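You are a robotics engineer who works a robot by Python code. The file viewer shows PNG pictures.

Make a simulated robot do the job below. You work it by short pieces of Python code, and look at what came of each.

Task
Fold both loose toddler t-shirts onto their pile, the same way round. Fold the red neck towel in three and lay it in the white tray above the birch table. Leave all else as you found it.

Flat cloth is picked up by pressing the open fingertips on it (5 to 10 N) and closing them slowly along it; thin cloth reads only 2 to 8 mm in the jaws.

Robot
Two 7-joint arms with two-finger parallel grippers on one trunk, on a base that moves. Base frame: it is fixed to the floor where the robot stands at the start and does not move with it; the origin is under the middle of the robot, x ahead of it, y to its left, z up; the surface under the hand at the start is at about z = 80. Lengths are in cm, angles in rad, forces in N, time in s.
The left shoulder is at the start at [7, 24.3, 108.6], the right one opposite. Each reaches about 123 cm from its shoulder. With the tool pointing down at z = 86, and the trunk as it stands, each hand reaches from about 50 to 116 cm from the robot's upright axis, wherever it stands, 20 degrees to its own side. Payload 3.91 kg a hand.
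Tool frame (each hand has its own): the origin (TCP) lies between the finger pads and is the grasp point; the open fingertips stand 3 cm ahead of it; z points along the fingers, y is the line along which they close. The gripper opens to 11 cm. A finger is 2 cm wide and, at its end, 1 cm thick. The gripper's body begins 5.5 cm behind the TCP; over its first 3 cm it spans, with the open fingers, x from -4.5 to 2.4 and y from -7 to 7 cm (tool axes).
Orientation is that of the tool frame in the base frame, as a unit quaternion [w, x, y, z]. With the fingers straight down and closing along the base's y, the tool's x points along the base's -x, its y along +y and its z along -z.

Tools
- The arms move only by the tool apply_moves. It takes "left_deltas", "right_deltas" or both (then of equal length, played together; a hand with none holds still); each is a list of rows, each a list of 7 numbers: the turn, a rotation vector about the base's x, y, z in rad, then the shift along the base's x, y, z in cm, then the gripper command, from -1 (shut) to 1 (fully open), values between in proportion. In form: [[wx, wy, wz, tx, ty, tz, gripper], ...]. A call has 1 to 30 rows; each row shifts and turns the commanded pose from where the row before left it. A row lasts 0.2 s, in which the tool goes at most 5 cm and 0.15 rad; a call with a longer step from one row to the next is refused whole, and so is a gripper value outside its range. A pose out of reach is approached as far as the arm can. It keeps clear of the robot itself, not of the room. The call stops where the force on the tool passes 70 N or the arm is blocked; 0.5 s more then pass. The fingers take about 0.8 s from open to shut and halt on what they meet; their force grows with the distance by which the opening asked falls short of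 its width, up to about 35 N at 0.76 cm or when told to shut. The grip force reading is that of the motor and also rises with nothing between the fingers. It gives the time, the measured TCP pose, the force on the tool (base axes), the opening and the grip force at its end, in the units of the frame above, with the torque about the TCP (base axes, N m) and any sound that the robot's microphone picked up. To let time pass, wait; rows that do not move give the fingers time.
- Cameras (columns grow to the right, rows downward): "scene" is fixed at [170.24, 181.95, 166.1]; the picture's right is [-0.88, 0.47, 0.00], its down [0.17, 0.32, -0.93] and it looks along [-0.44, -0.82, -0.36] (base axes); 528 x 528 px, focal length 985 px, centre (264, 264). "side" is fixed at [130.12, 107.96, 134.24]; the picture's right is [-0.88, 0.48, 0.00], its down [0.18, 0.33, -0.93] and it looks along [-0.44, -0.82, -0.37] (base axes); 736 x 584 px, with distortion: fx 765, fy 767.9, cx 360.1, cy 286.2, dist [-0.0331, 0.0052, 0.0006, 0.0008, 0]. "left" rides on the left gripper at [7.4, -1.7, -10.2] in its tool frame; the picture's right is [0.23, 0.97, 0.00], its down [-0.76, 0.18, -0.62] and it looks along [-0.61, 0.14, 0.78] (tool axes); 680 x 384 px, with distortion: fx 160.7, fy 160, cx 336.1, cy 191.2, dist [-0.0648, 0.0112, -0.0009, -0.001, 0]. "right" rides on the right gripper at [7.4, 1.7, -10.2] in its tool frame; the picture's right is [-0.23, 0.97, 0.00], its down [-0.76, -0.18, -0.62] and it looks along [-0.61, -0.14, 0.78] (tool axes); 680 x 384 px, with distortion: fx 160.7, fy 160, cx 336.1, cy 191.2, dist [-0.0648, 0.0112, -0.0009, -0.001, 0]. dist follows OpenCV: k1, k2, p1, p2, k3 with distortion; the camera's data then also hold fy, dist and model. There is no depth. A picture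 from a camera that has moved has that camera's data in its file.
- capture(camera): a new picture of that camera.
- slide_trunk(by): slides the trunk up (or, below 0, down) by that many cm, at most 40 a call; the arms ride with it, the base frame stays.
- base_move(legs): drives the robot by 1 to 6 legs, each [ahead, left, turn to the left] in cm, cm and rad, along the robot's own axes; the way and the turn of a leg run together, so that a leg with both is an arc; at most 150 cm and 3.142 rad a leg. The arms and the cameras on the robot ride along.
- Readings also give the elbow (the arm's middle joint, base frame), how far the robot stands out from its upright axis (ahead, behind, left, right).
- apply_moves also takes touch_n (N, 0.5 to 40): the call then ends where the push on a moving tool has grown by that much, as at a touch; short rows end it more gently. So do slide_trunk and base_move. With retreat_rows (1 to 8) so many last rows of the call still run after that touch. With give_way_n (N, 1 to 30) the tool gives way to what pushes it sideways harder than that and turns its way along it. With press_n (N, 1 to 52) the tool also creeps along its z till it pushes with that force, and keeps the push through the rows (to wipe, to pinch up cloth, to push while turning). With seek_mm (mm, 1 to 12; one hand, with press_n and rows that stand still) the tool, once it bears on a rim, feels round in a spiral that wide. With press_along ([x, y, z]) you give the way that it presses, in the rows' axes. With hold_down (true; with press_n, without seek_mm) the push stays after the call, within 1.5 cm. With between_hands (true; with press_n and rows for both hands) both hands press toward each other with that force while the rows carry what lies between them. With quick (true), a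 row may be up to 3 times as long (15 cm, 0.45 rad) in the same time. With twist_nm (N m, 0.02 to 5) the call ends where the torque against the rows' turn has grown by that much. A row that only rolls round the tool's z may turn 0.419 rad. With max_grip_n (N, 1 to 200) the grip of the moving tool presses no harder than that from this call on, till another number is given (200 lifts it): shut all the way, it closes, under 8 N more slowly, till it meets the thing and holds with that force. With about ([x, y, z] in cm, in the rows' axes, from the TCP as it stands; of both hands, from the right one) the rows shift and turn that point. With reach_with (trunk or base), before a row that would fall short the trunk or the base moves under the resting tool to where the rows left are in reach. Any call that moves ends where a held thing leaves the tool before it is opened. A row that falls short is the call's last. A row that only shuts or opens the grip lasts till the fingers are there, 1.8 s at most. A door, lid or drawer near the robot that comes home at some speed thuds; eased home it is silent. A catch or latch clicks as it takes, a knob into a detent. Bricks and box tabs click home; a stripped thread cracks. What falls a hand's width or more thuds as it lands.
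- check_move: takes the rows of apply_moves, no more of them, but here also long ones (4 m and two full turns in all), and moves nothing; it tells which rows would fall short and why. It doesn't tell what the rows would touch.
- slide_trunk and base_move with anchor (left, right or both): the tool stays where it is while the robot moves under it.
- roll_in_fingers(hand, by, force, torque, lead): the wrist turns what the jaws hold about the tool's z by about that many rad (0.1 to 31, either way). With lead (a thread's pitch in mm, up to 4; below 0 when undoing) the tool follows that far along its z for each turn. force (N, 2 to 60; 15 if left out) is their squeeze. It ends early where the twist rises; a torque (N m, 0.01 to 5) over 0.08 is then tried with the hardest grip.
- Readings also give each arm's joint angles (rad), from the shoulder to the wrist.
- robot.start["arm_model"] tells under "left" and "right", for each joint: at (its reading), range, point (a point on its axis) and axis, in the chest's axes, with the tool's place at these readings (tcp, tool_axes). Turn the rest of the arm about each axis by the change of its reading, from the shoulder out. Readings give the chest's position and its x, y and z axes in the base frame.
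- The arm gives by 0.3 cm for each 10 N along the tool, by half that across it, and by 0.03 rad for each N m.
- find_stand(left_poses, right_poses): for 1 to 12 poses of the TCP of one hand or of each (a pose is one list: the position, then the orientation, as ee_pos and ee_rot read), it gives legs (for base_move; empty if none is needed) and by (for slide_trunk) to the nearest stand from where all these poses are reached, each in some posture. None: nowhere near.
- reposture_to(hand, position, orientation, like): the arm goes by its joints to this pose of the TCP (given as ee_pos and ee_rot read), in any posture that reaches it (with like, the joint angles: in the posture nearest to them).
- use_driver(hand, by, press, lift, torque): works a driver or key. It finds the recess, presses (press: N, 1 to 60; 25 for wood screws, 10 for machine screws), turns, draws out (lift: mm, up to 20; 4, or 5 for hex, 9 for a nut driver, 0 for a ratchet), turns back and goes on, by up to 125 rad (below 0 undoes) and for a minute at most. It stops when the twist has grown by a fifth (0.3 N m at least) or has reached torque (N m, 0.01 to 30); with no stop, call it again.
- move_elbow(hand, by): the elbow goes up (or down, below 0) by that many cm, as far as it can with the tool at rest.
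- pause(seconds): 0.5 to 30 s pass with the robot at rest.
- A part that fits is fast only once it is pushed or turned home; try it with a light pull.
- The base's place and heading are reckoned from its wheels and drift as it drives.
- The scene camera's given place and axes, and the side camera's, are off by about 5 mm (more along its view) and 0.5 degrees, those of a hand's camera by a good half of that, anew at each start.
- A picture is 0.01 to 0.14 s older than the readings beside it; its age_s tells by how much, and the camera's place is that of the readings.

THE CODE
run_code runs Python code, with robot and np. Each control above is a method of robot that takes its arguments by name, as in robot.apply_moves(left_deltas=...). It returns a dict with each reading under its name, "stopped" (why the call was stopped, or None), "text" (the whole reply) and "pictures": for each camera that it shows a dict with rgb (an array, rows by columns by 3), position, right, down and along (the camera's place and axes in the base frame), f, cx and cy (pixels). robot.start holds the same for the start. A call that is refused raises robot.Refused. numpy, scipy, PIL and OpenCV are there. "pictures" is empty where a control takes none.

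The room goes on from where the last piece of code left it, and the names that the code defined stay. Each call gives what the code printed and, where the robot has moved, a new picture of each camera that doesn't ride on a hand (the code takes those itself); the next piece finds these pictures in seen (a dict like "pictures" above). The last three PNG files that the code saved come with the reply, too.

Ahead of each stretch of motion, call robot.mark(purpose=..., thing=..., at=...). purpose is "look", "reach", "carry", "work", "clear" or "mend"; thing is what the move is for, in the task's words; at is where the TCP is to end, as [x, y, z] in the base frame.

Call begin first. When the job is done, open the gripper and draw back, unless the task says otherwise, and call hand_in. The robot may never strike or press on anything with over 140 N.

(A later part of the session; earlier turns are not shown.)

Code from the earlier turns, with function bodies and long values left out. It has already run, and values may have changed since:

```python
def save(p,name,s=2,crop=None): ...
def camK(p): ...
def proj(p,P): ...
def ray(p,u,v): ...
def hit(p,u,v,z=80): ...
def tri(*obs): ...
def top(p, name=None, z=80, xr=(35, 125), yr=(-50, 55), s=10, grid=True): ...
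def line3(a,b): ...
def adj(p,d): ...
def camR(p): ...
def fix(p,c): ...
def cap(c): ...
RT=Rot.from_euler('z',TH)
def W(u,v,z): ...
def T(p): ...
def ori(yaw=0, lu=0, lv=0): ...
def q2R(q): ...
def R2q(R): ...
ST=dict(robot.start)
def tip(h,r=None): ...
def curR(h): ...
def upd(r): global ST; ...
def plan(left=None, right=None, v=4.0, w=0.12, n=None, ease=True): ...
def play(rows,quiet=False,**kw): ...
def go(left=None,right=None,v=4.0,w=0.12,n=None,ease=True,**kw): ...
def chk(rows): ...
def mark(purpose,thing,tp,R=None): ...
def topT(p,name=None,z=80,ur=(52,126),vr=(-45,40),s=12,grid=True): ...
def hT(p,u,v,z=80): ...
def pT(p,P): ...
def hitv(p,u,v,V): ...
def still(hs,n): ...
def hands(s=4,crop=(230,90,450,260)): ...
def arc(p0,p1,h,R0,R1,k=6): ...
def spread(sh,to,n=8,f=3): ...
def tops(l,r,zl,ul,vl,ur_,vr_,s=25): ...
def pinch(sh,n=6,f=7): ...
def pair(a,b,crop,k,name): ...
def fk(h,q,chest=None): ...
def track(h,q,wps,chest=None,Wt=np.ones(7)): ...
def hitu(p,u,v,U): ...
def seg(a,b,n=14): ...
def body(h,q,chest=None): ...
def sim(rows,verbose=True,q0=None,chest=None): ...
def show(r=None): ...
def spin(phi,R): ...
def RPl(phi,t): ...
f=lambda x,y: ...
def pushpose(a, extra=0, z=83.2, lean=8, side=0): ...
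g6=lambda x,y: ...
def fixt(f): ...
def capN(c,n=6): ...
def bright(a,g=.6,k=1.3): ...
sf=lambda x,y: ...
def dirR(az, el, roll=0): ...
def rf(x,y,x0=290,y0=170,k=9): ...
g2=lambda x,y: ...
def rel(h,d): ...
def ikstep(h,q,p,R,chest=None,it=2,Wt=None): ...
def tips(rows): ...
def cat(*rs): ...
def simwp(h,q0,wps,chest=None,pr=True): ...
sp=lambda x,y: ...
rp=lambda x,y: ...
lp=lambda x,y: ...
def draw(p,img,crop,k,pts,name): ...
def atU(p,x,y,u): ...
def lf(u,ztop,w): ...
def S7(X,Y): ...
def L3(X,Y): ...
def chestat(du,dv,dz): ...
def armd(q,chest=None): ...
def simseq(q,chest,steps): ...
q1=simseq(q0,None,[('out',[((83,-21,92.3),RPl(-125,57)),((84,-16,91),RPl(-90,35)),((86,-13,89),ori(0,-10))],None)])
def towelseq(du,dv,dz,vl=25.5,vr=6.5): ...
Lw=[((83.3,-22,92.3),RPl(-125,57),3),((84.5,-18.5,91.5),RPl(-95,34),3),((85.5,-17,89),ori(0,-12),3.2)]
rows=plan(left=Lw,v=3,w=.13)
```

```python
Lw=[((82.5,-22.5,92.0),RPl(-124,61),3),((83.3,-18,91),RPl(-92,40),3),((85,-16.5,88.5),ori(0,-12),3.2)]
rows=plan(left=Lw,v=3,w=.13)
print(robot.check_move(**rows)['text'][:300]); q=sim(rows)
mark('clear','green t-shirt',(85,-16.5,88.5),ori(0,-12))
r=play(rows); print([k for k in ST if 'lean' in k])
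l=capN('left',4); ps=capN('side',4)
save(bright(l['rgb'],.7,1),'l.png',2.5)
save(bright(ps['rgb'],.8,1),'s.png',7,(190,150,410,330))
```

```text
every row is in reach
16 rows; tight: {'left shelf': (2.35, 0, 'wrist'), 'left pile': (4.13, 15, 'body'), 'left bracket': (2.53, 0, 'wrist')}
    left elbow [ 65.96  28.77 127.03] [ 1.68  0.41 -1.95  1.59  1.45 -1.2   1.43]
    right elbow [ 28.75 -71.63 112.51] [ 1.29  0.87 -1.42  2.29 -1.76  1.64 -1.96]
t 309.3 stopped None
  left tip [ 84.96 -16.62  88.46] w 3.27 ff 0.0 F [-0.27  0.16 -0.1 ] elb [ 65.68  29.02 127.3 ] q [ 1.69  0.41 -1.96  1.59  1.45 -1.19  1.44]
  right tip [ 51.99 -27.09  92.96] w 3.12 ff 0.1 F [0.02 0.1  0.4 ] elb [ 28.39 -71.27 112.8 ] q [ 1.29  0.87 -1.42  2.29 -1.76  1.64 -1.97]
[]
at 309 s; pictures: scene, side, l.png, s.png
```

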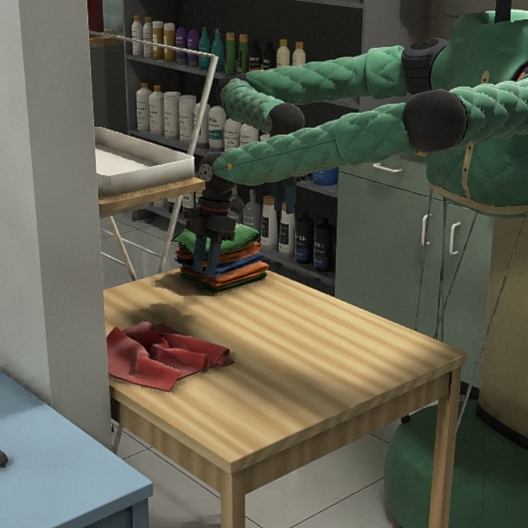

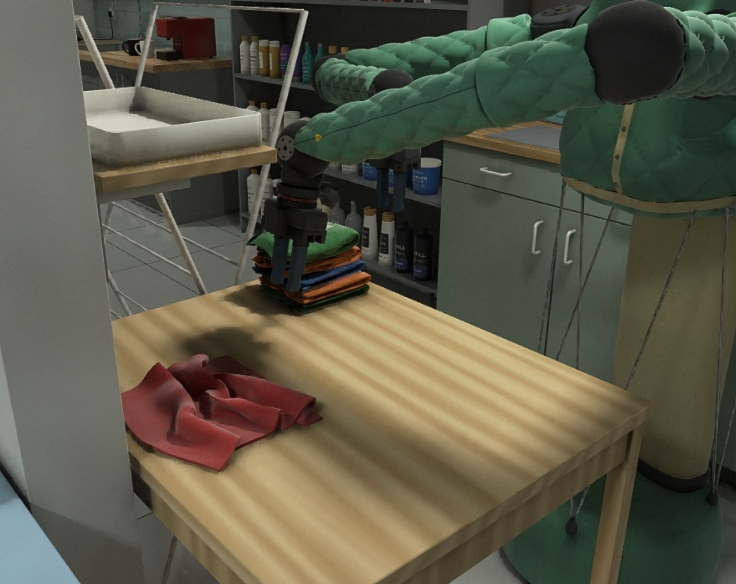

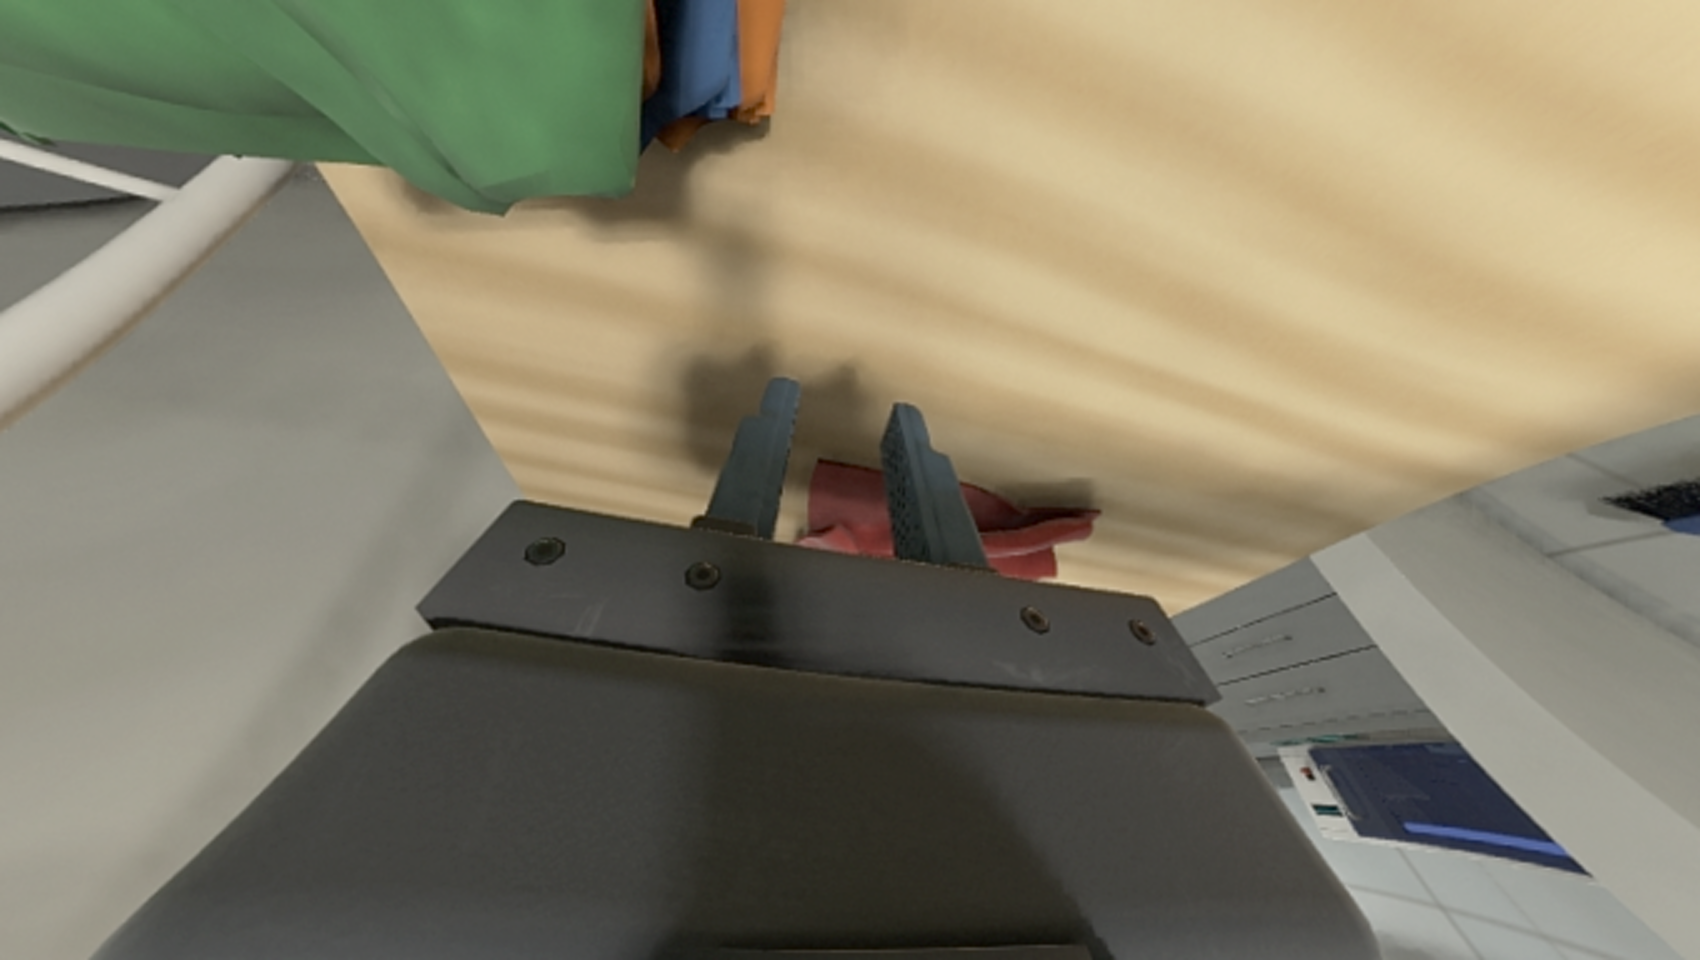

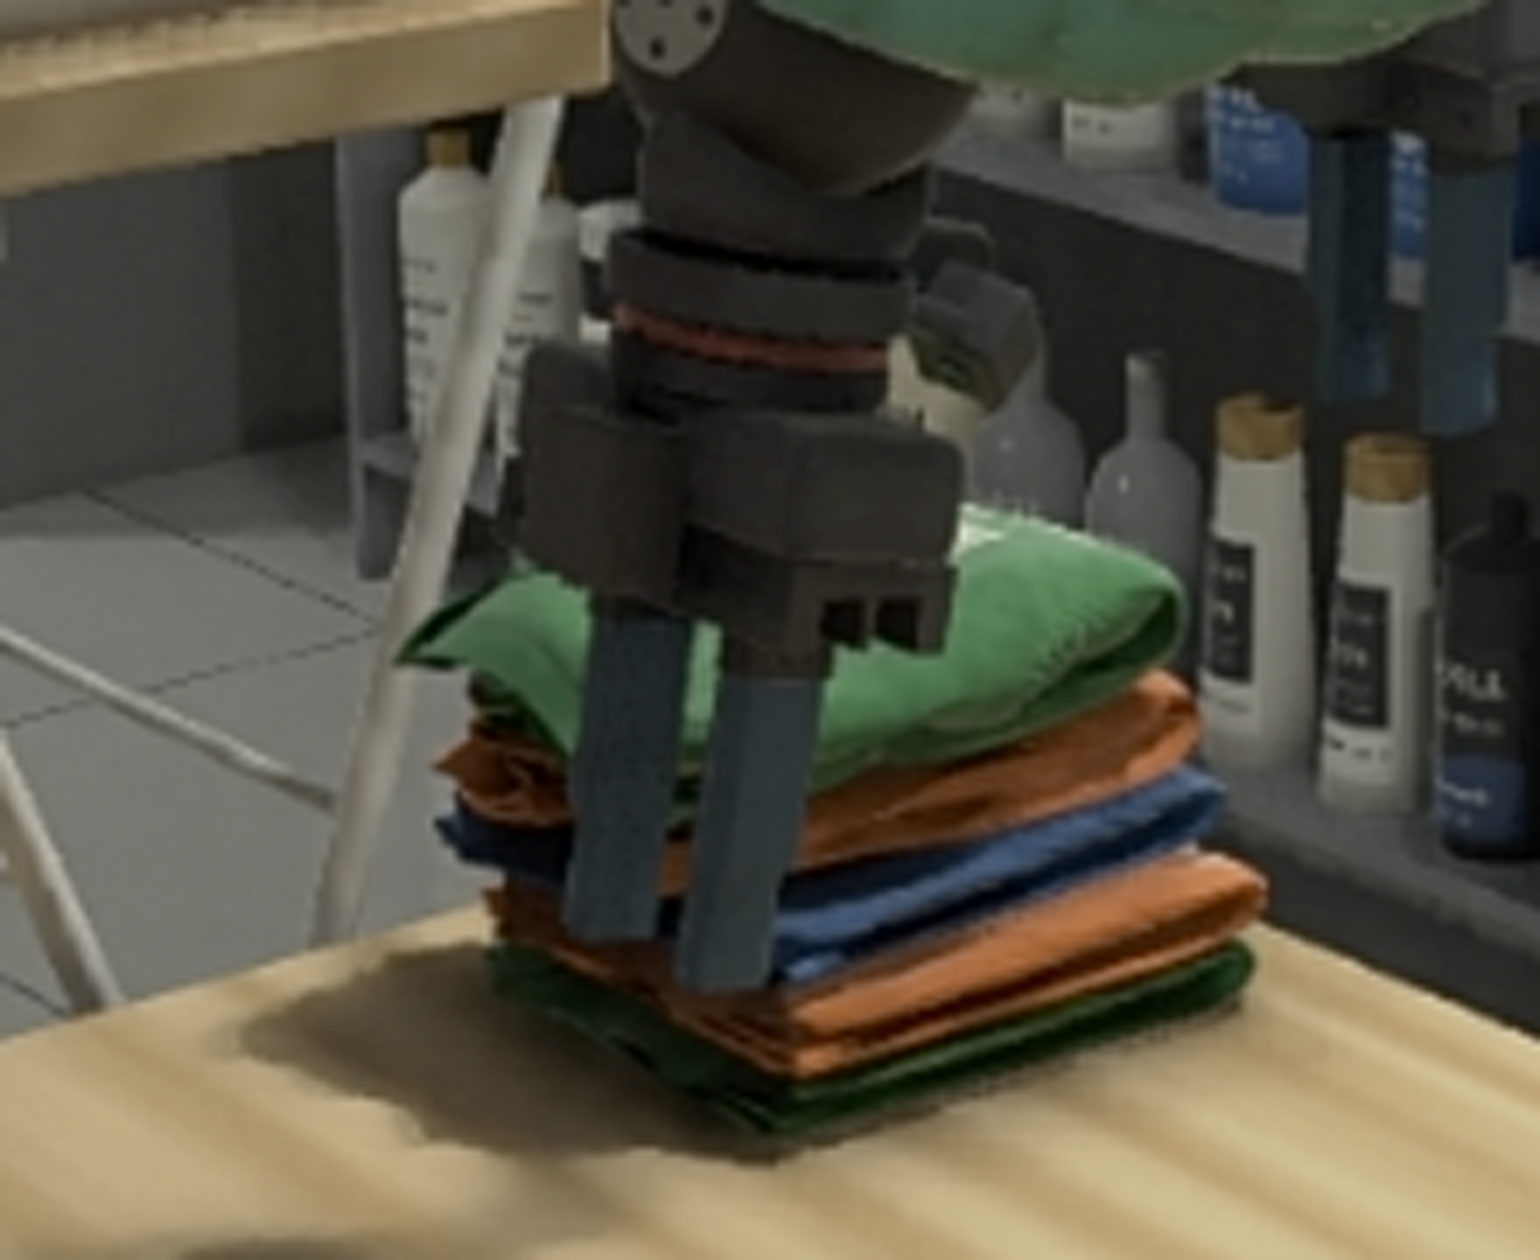

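```python
print('D',hT(l,820/2.5,460/2.5,80.3),'A',hT(l,1100/2.5,512/2.5,80.3))
print('D side',hT(ps,110+932/8,335+160/8,80.4),'A side',hT(ps,110+1703/8,335+660/8,80.4))
ref=dict(ps=ps,l=l,tl=tip('left'),tr=tip('right'))
d=RT.apply([6,24,0]);print(d)
mark('reach','red neck towel',(99,6,80.4),ori(0,-12))
r=upd(robot.base_move(legs=[[float(d[0]),float(d[1]),0]]));show();print(ST['robot x, y, heading'],[k for k in ST if 'lean' in k])
l=capN('left',4); ps=capN('side',4); pr=capN('right',4)
save(bright(l['rgb'],.7,1),'l.png',6,(200,100,480,260))
save(bright(ps['rgb'],.8,1),'s.png',2)
```

```text
D [ 96.53 -15.68  80.3 ] A [96.58  7.68 80.3 ]
D side [ 97.22 -15.25  80.4 ] A side [97.02  8.38 80.4 ]
[ 0.64 24.73  0.  ]
t 311.8 stopped None
  left tip [90.87  7.08 88.51] w 3.27 ff 0.0 F [-0.04 -0.2   0.  ] elb [ 71.66  52.69 127.3 ] q [ 1.69  0.41 -1.96  1.59  1.45 -1.19  1.44]
  right tip [57.87 -3.27 92.97] w 3.12 ff 0.1 F [-0.18 -0.37  0.5 ] elb [ 34.22 -47.37 112.8 ] q [ 1.29  0.87 -1.42  2.29 -1.76  1.64 -1.97]
[0.25, 24.61, -0.003] []
at 312 s; pictures: scene, side, l.png, s.png
```

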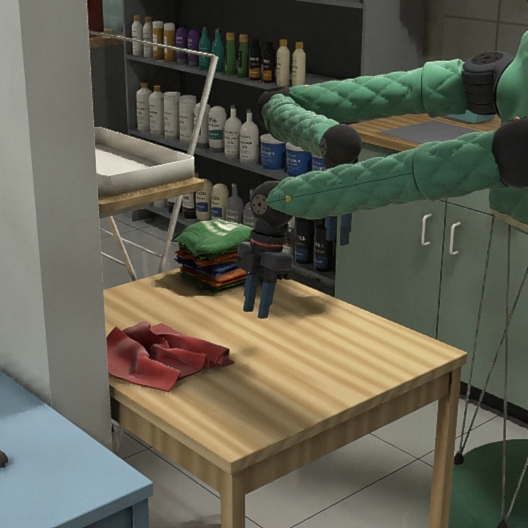

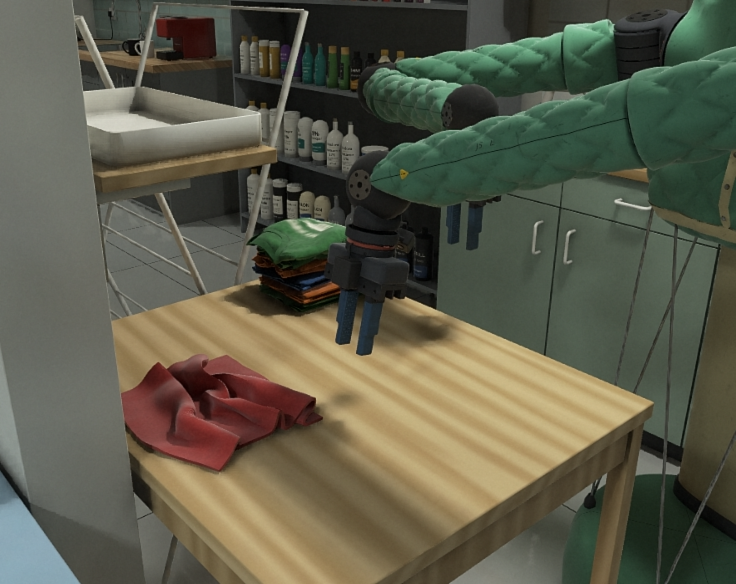

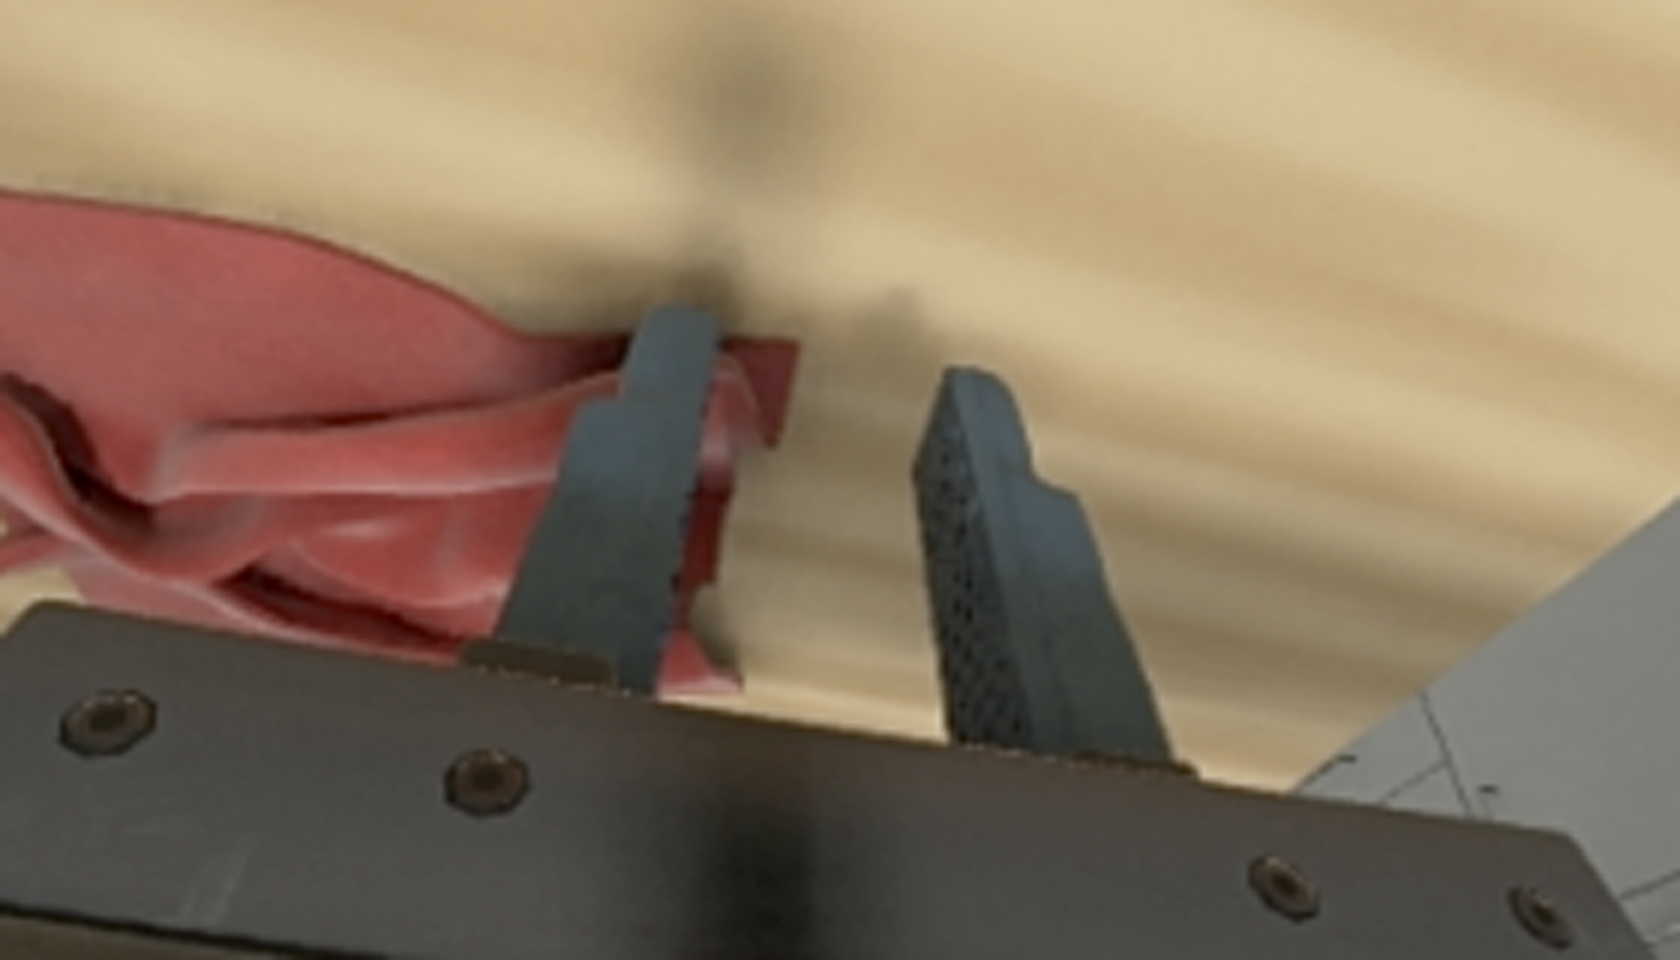

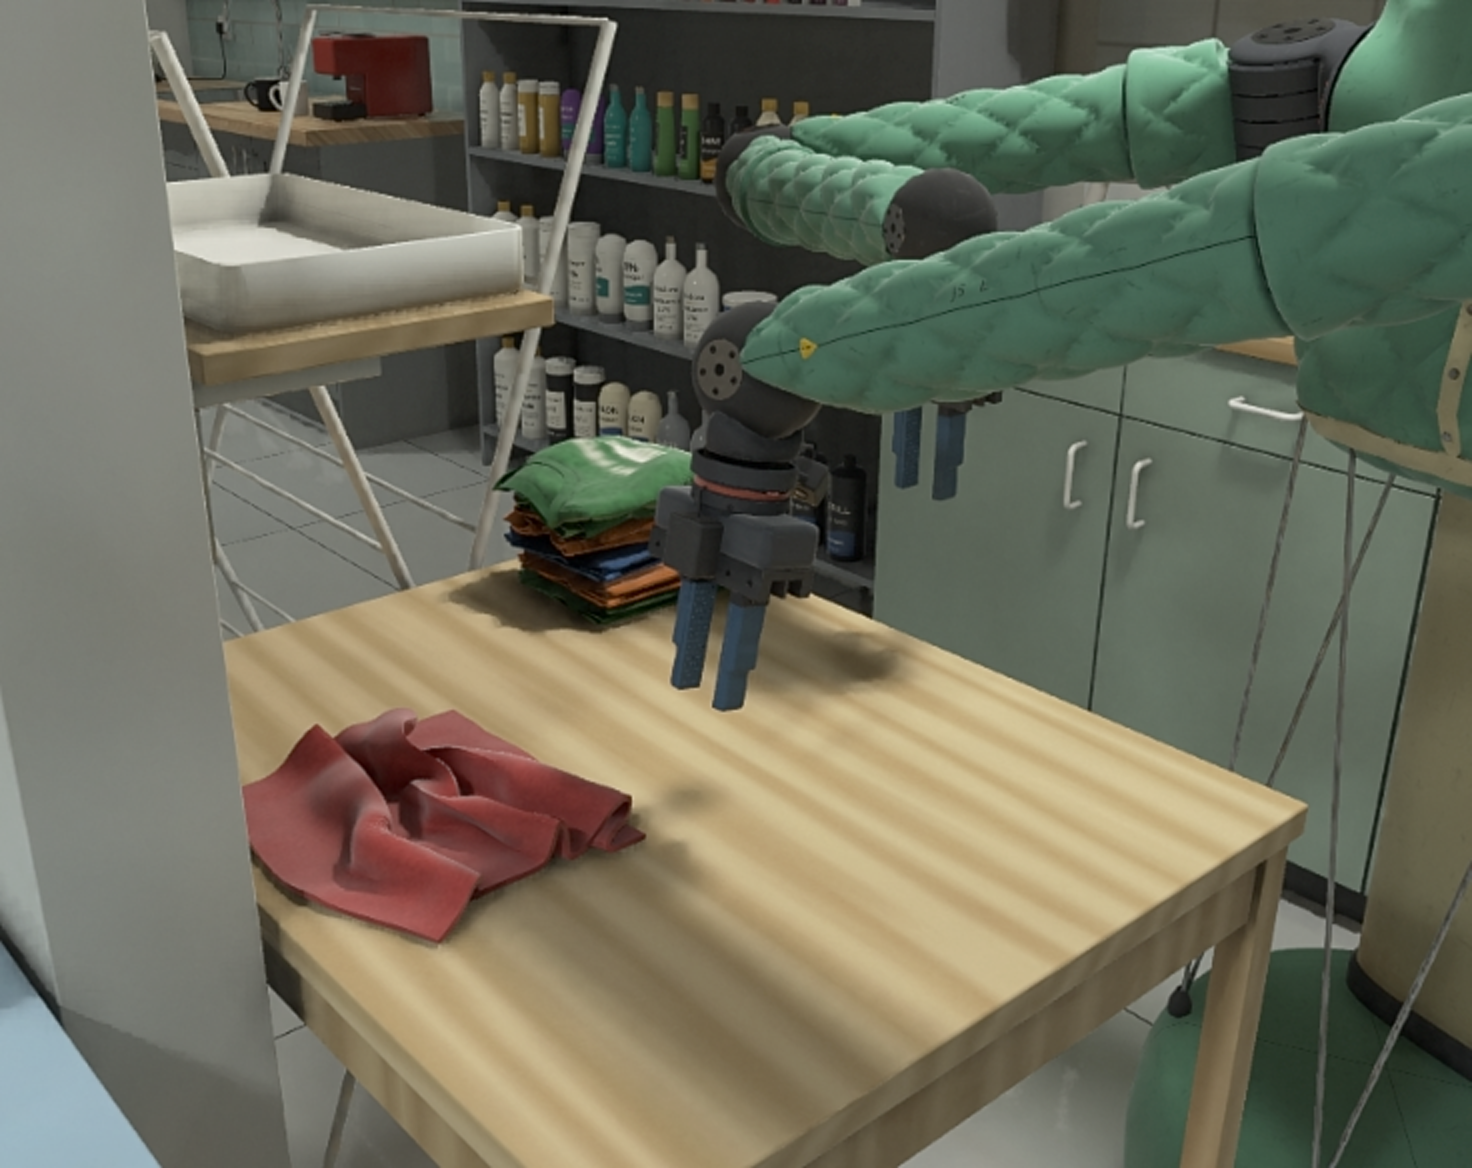

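```python
def L6(X,Y): return (l,200+X/6,100+Y/6)
def S8(X,Y): return (ps,110+X/8,335+Y/8)
print('A',hT(*L6(800,340),80.3),'crest',T(tri(L6(735,355),S8(1640,505))[0]),tri(L6(735,355),S8(1640,505))[1],'A tri',T(tri(L6(800,340),S8(1703,660))[0]))
print('edge',[np.round(hT(*L6(*p),80.3),1) for p in [(0,188),(290,232),(420,280),(520,333),(640,335),(778,445)]])
q=dict(l);q['rgb']=bright(l['rgb'],.7,1.1)
topT(q,'t.png',80.3,(85,125),(-25,20),26)
save(bright(l['rgb'],.7,1),'l.png',5,(100,60,480,260))
for p_,tp,R in((ref['ps'],ref['tl'],ori(0,-12)),(ps,tip('left'),ori(0,-12))):
    print([np.round(pT(p_,tp+(RT.inv()*R).apply([0,s*2.1,0])),1) for s in(-1,1)])
```

```text
A [96.3   7.64 80.3 ] crest [96.16  5.93 81.78] [0.2281157452168272, 0.22811574521682534] A tri [96.56  7.71 79.92]
edge [array([ 96.5, -11.3,  80.3]), array([96.1, -4.6, 80.3]), array([96.8, -1.6, 80.3]), array([97.8,  0.8, 80.3]), array([97.2,  3.7, 80.3]), array([100. ,   7.8,  80.3])]
[array([277.3, 280.8]), array([292.6, 288.3])]
[array([342.3, 340.2]), array([362.6, 350.9])]
at 312 s; pictures: t.png, l.png
```

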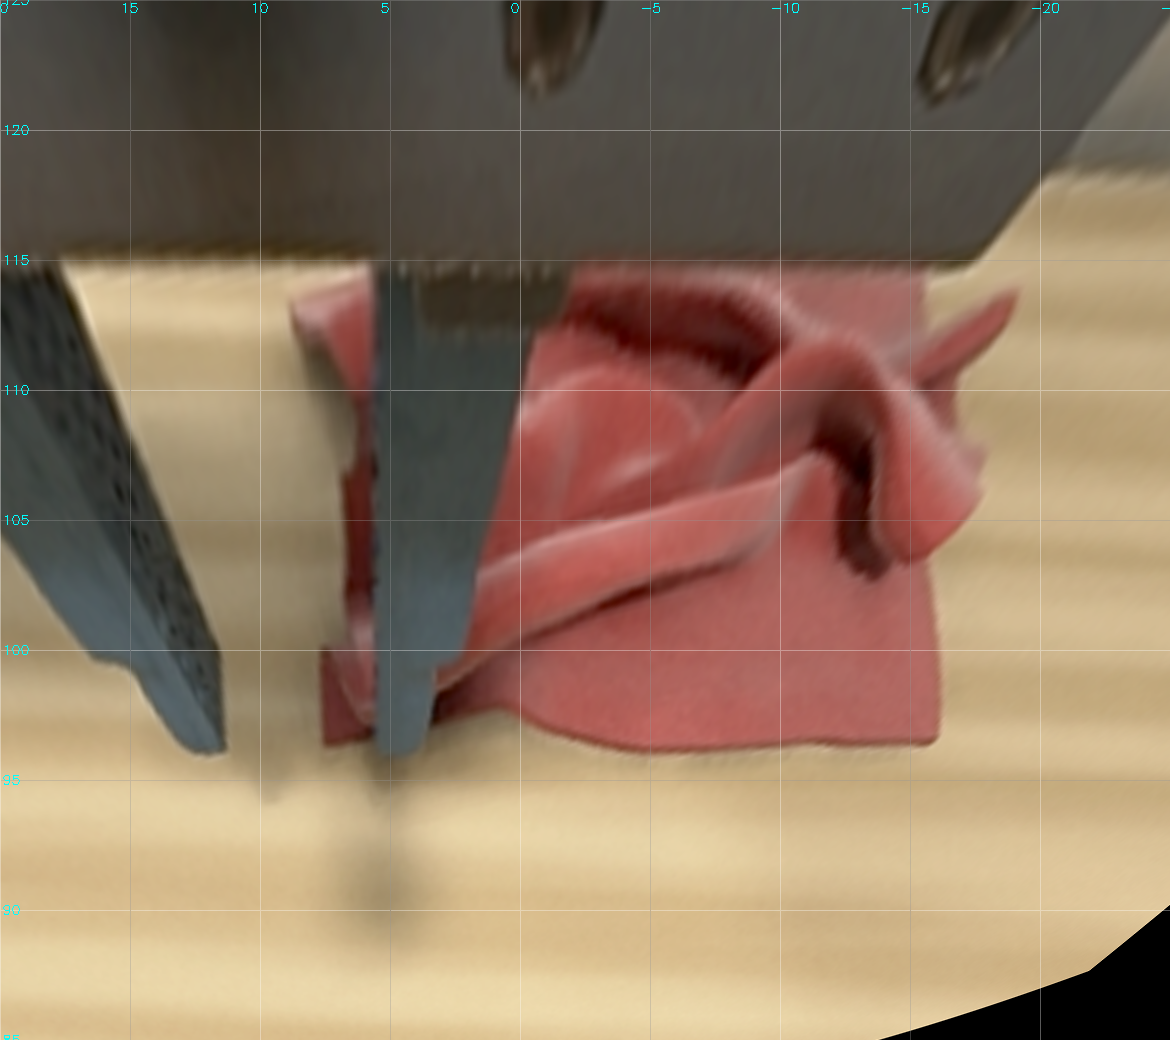

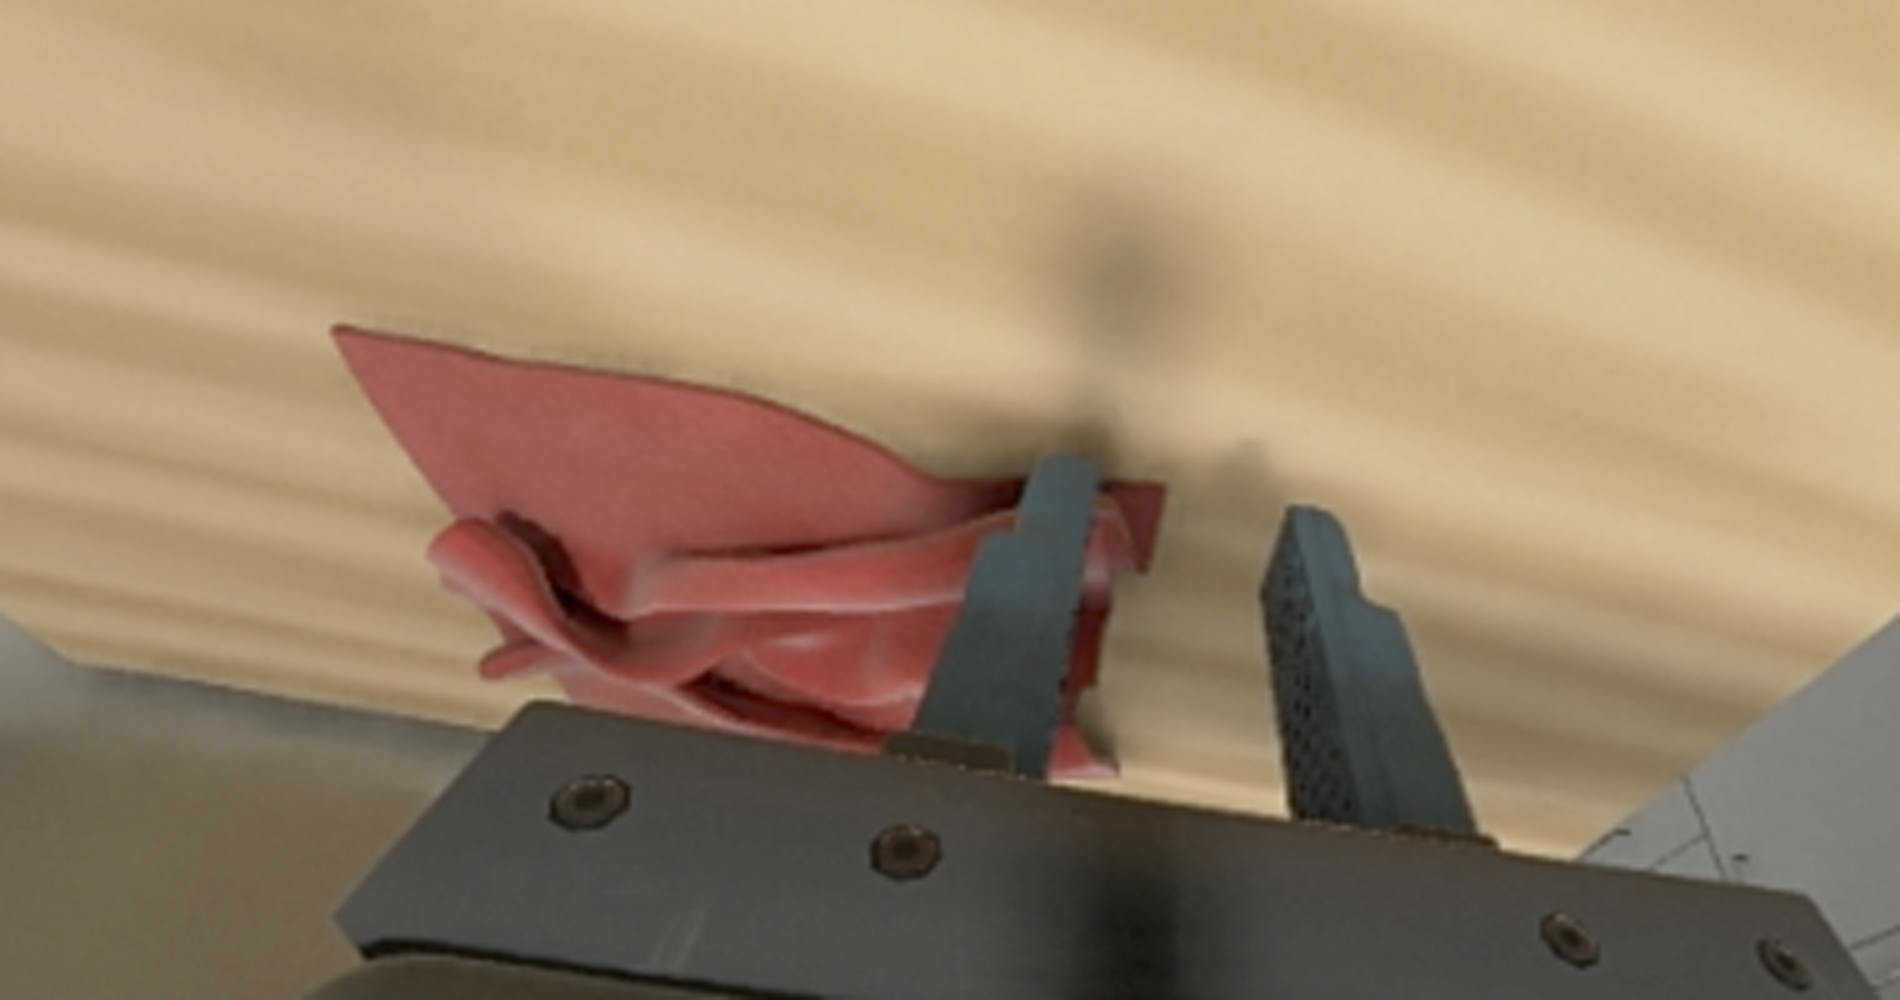

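```python
def L5(X,Y): return (l,100+X/5,60+Y/5)
for a,b in [(L5(470,520),S8(780,215)),(L5(440,550),S8(740,160)),(L5(485,672),S8(388,218)),(L5(335,326),S8(932,160)),(L5(1118,775),S8(880,1085))]:
    X,e=tri(a,b);print(T(X),np.round(e,2))
Lw=[((91.5,8,87.5),ori(-25,-8),3),((94,8.5,86),ori(-60,-3),2.6),((97,8,84.5),ori(-85),2.4),((98.3,7.6,83.8),ori(-90),2.4)]
Rw=[((70,-6,91),ori(-25),3),((84,-11,86),ori(-60,-5),3),((93,-14,83.3),ori(-85,-3),2.8),((98.3,-14.6,82.3),ori(-90),2.6)]
rows=plan(left=Lw,right=Rw,v=3.8,w=.13)
print(robot.check_move(**rows)['text'][:300]); q=sim(rows)
```

```text
[101.71 -13.31  81.7 ] [0.21 0.21]
[102.16 -13.82  82.77] [0.19 0.19]
[108.53 -15.06  83.09] [0.07 0.07]
[ 96.73 -16.13  79.94] [0.04 0.04]
[113.38   9.12  80.09] [0.21 0.21]
every row is in reach
14 rows; tight: {'left shelf': (3.28, 11, 'wrist'), 'left bracket': (3.7, 13, 'wrist'), 'right joint': (0.27, 0, 4), 'right shelf': (1.46, 12, 'wrist'), 'right pile': (4.37, 9, 'body'), 'right bracket': (1.54, 13, 'wrist')}
    left elbow [ 72.46  48.45 121.43] [ 1.57  0.34 -1.9   1.23  1.69 -1.25 -0.48]
    right elbow [ 50.57 -31.4  107.91] [ 1.26  0.44 -1.34  1.11 -1.87  1.53 -1.15]
at 312 s; pictures: scene, side
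```

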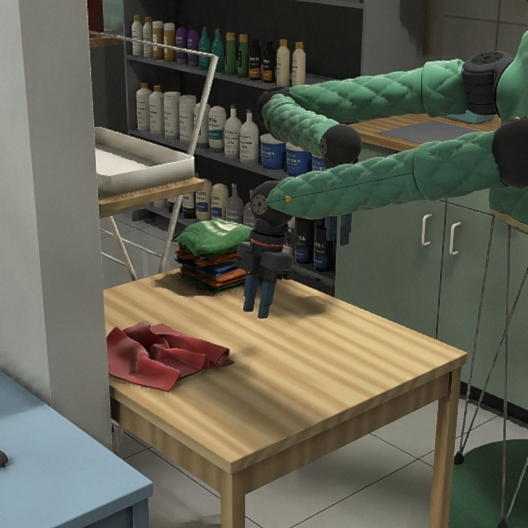

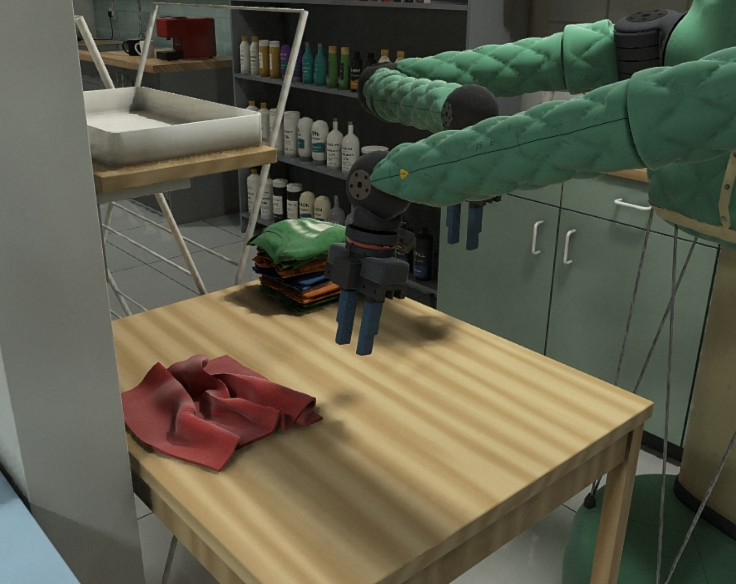

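```python
Lw=[((91.5,8,87.5),ori(-25,-8),3),((94,8.5,86),ori(-60,-3),2.6),((97,8.1,84.5),ori(-85),2.4),((98.4,7.7,83.6),ori(-90),2.4)]
Rw=[((70,-6,91),ori(-25),3),((83,-11,85.5),ori(-60,-8),3),((93,-14,82.3),ori(-85,-6),2.6),((98.6,-14.5,81.6),ori(-90),2.4)]
rows=plan(left=Lw,right=Rw,v=3.6,w=.13)
print(robot.check_move(**rows)['text'][:300]); q=sim(rows)
mark('reach','red neck towel',(98.6,7.3,80.4),ori(-90))
r=play(rows); print([k for k in ST if 'lean' in k])
l=capN('left',4); ps=capN('side',4); pr=capN('right',4)
save(bright(l['rgb'],.7,1),'l.png',7,(220,80,460,260))
save(bright(pr['rgb'],.7,1),'r.png',7,(220,80,460,260))
save(bright(ps['rgb'],.8,1),'s.png',4,(80,140,430,490))
```

```text
every row is in reach
15 rows; tight: {'left shelf': (3.38, 12, 'wrist'), 'left bracket': (3.79, 14, 'wrist'), 'right joint': (0.26, 0, 4), 'right shelf': (2.27, 13, 'wrist'), 'right pile': (4.02, 10, 'body'), 'right bracket': (1.84, 14, 'wrist')}
    left elbow [ 72.46  48.46 121.3 ] [ 1.57  0.34 -1.9   1.22  1.69 -1.25 -0.48]
    right elbow [ 50.74 -30.91 107.46] [ 1.25  0.43 -1.33  1.09 -1.88  1.53 -1.16]
t 315.9 stopped None
  left tip [98.49  7.75 83.62] w 2.37 ff 0.1 F [-0.08  0.12  0.  ] elb [ 72.25  48.87 121.4 ] q [ 1.58  0.34 -1.9   1.23  1.68 -1.26 -0.47]
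  right tip [ 98.58 -14.48  81.61] w 2.52 ff 0.1 F [-0.12 -0.08  0.6 ] elb [ 50.35 -31.08 107.8 ] q [ 1.26  0.44 -1.33  1.11 -1.88  1.52 -1.15]
[]
at 316 s; pictures: scene, side, l.png, r.png, s.png
```

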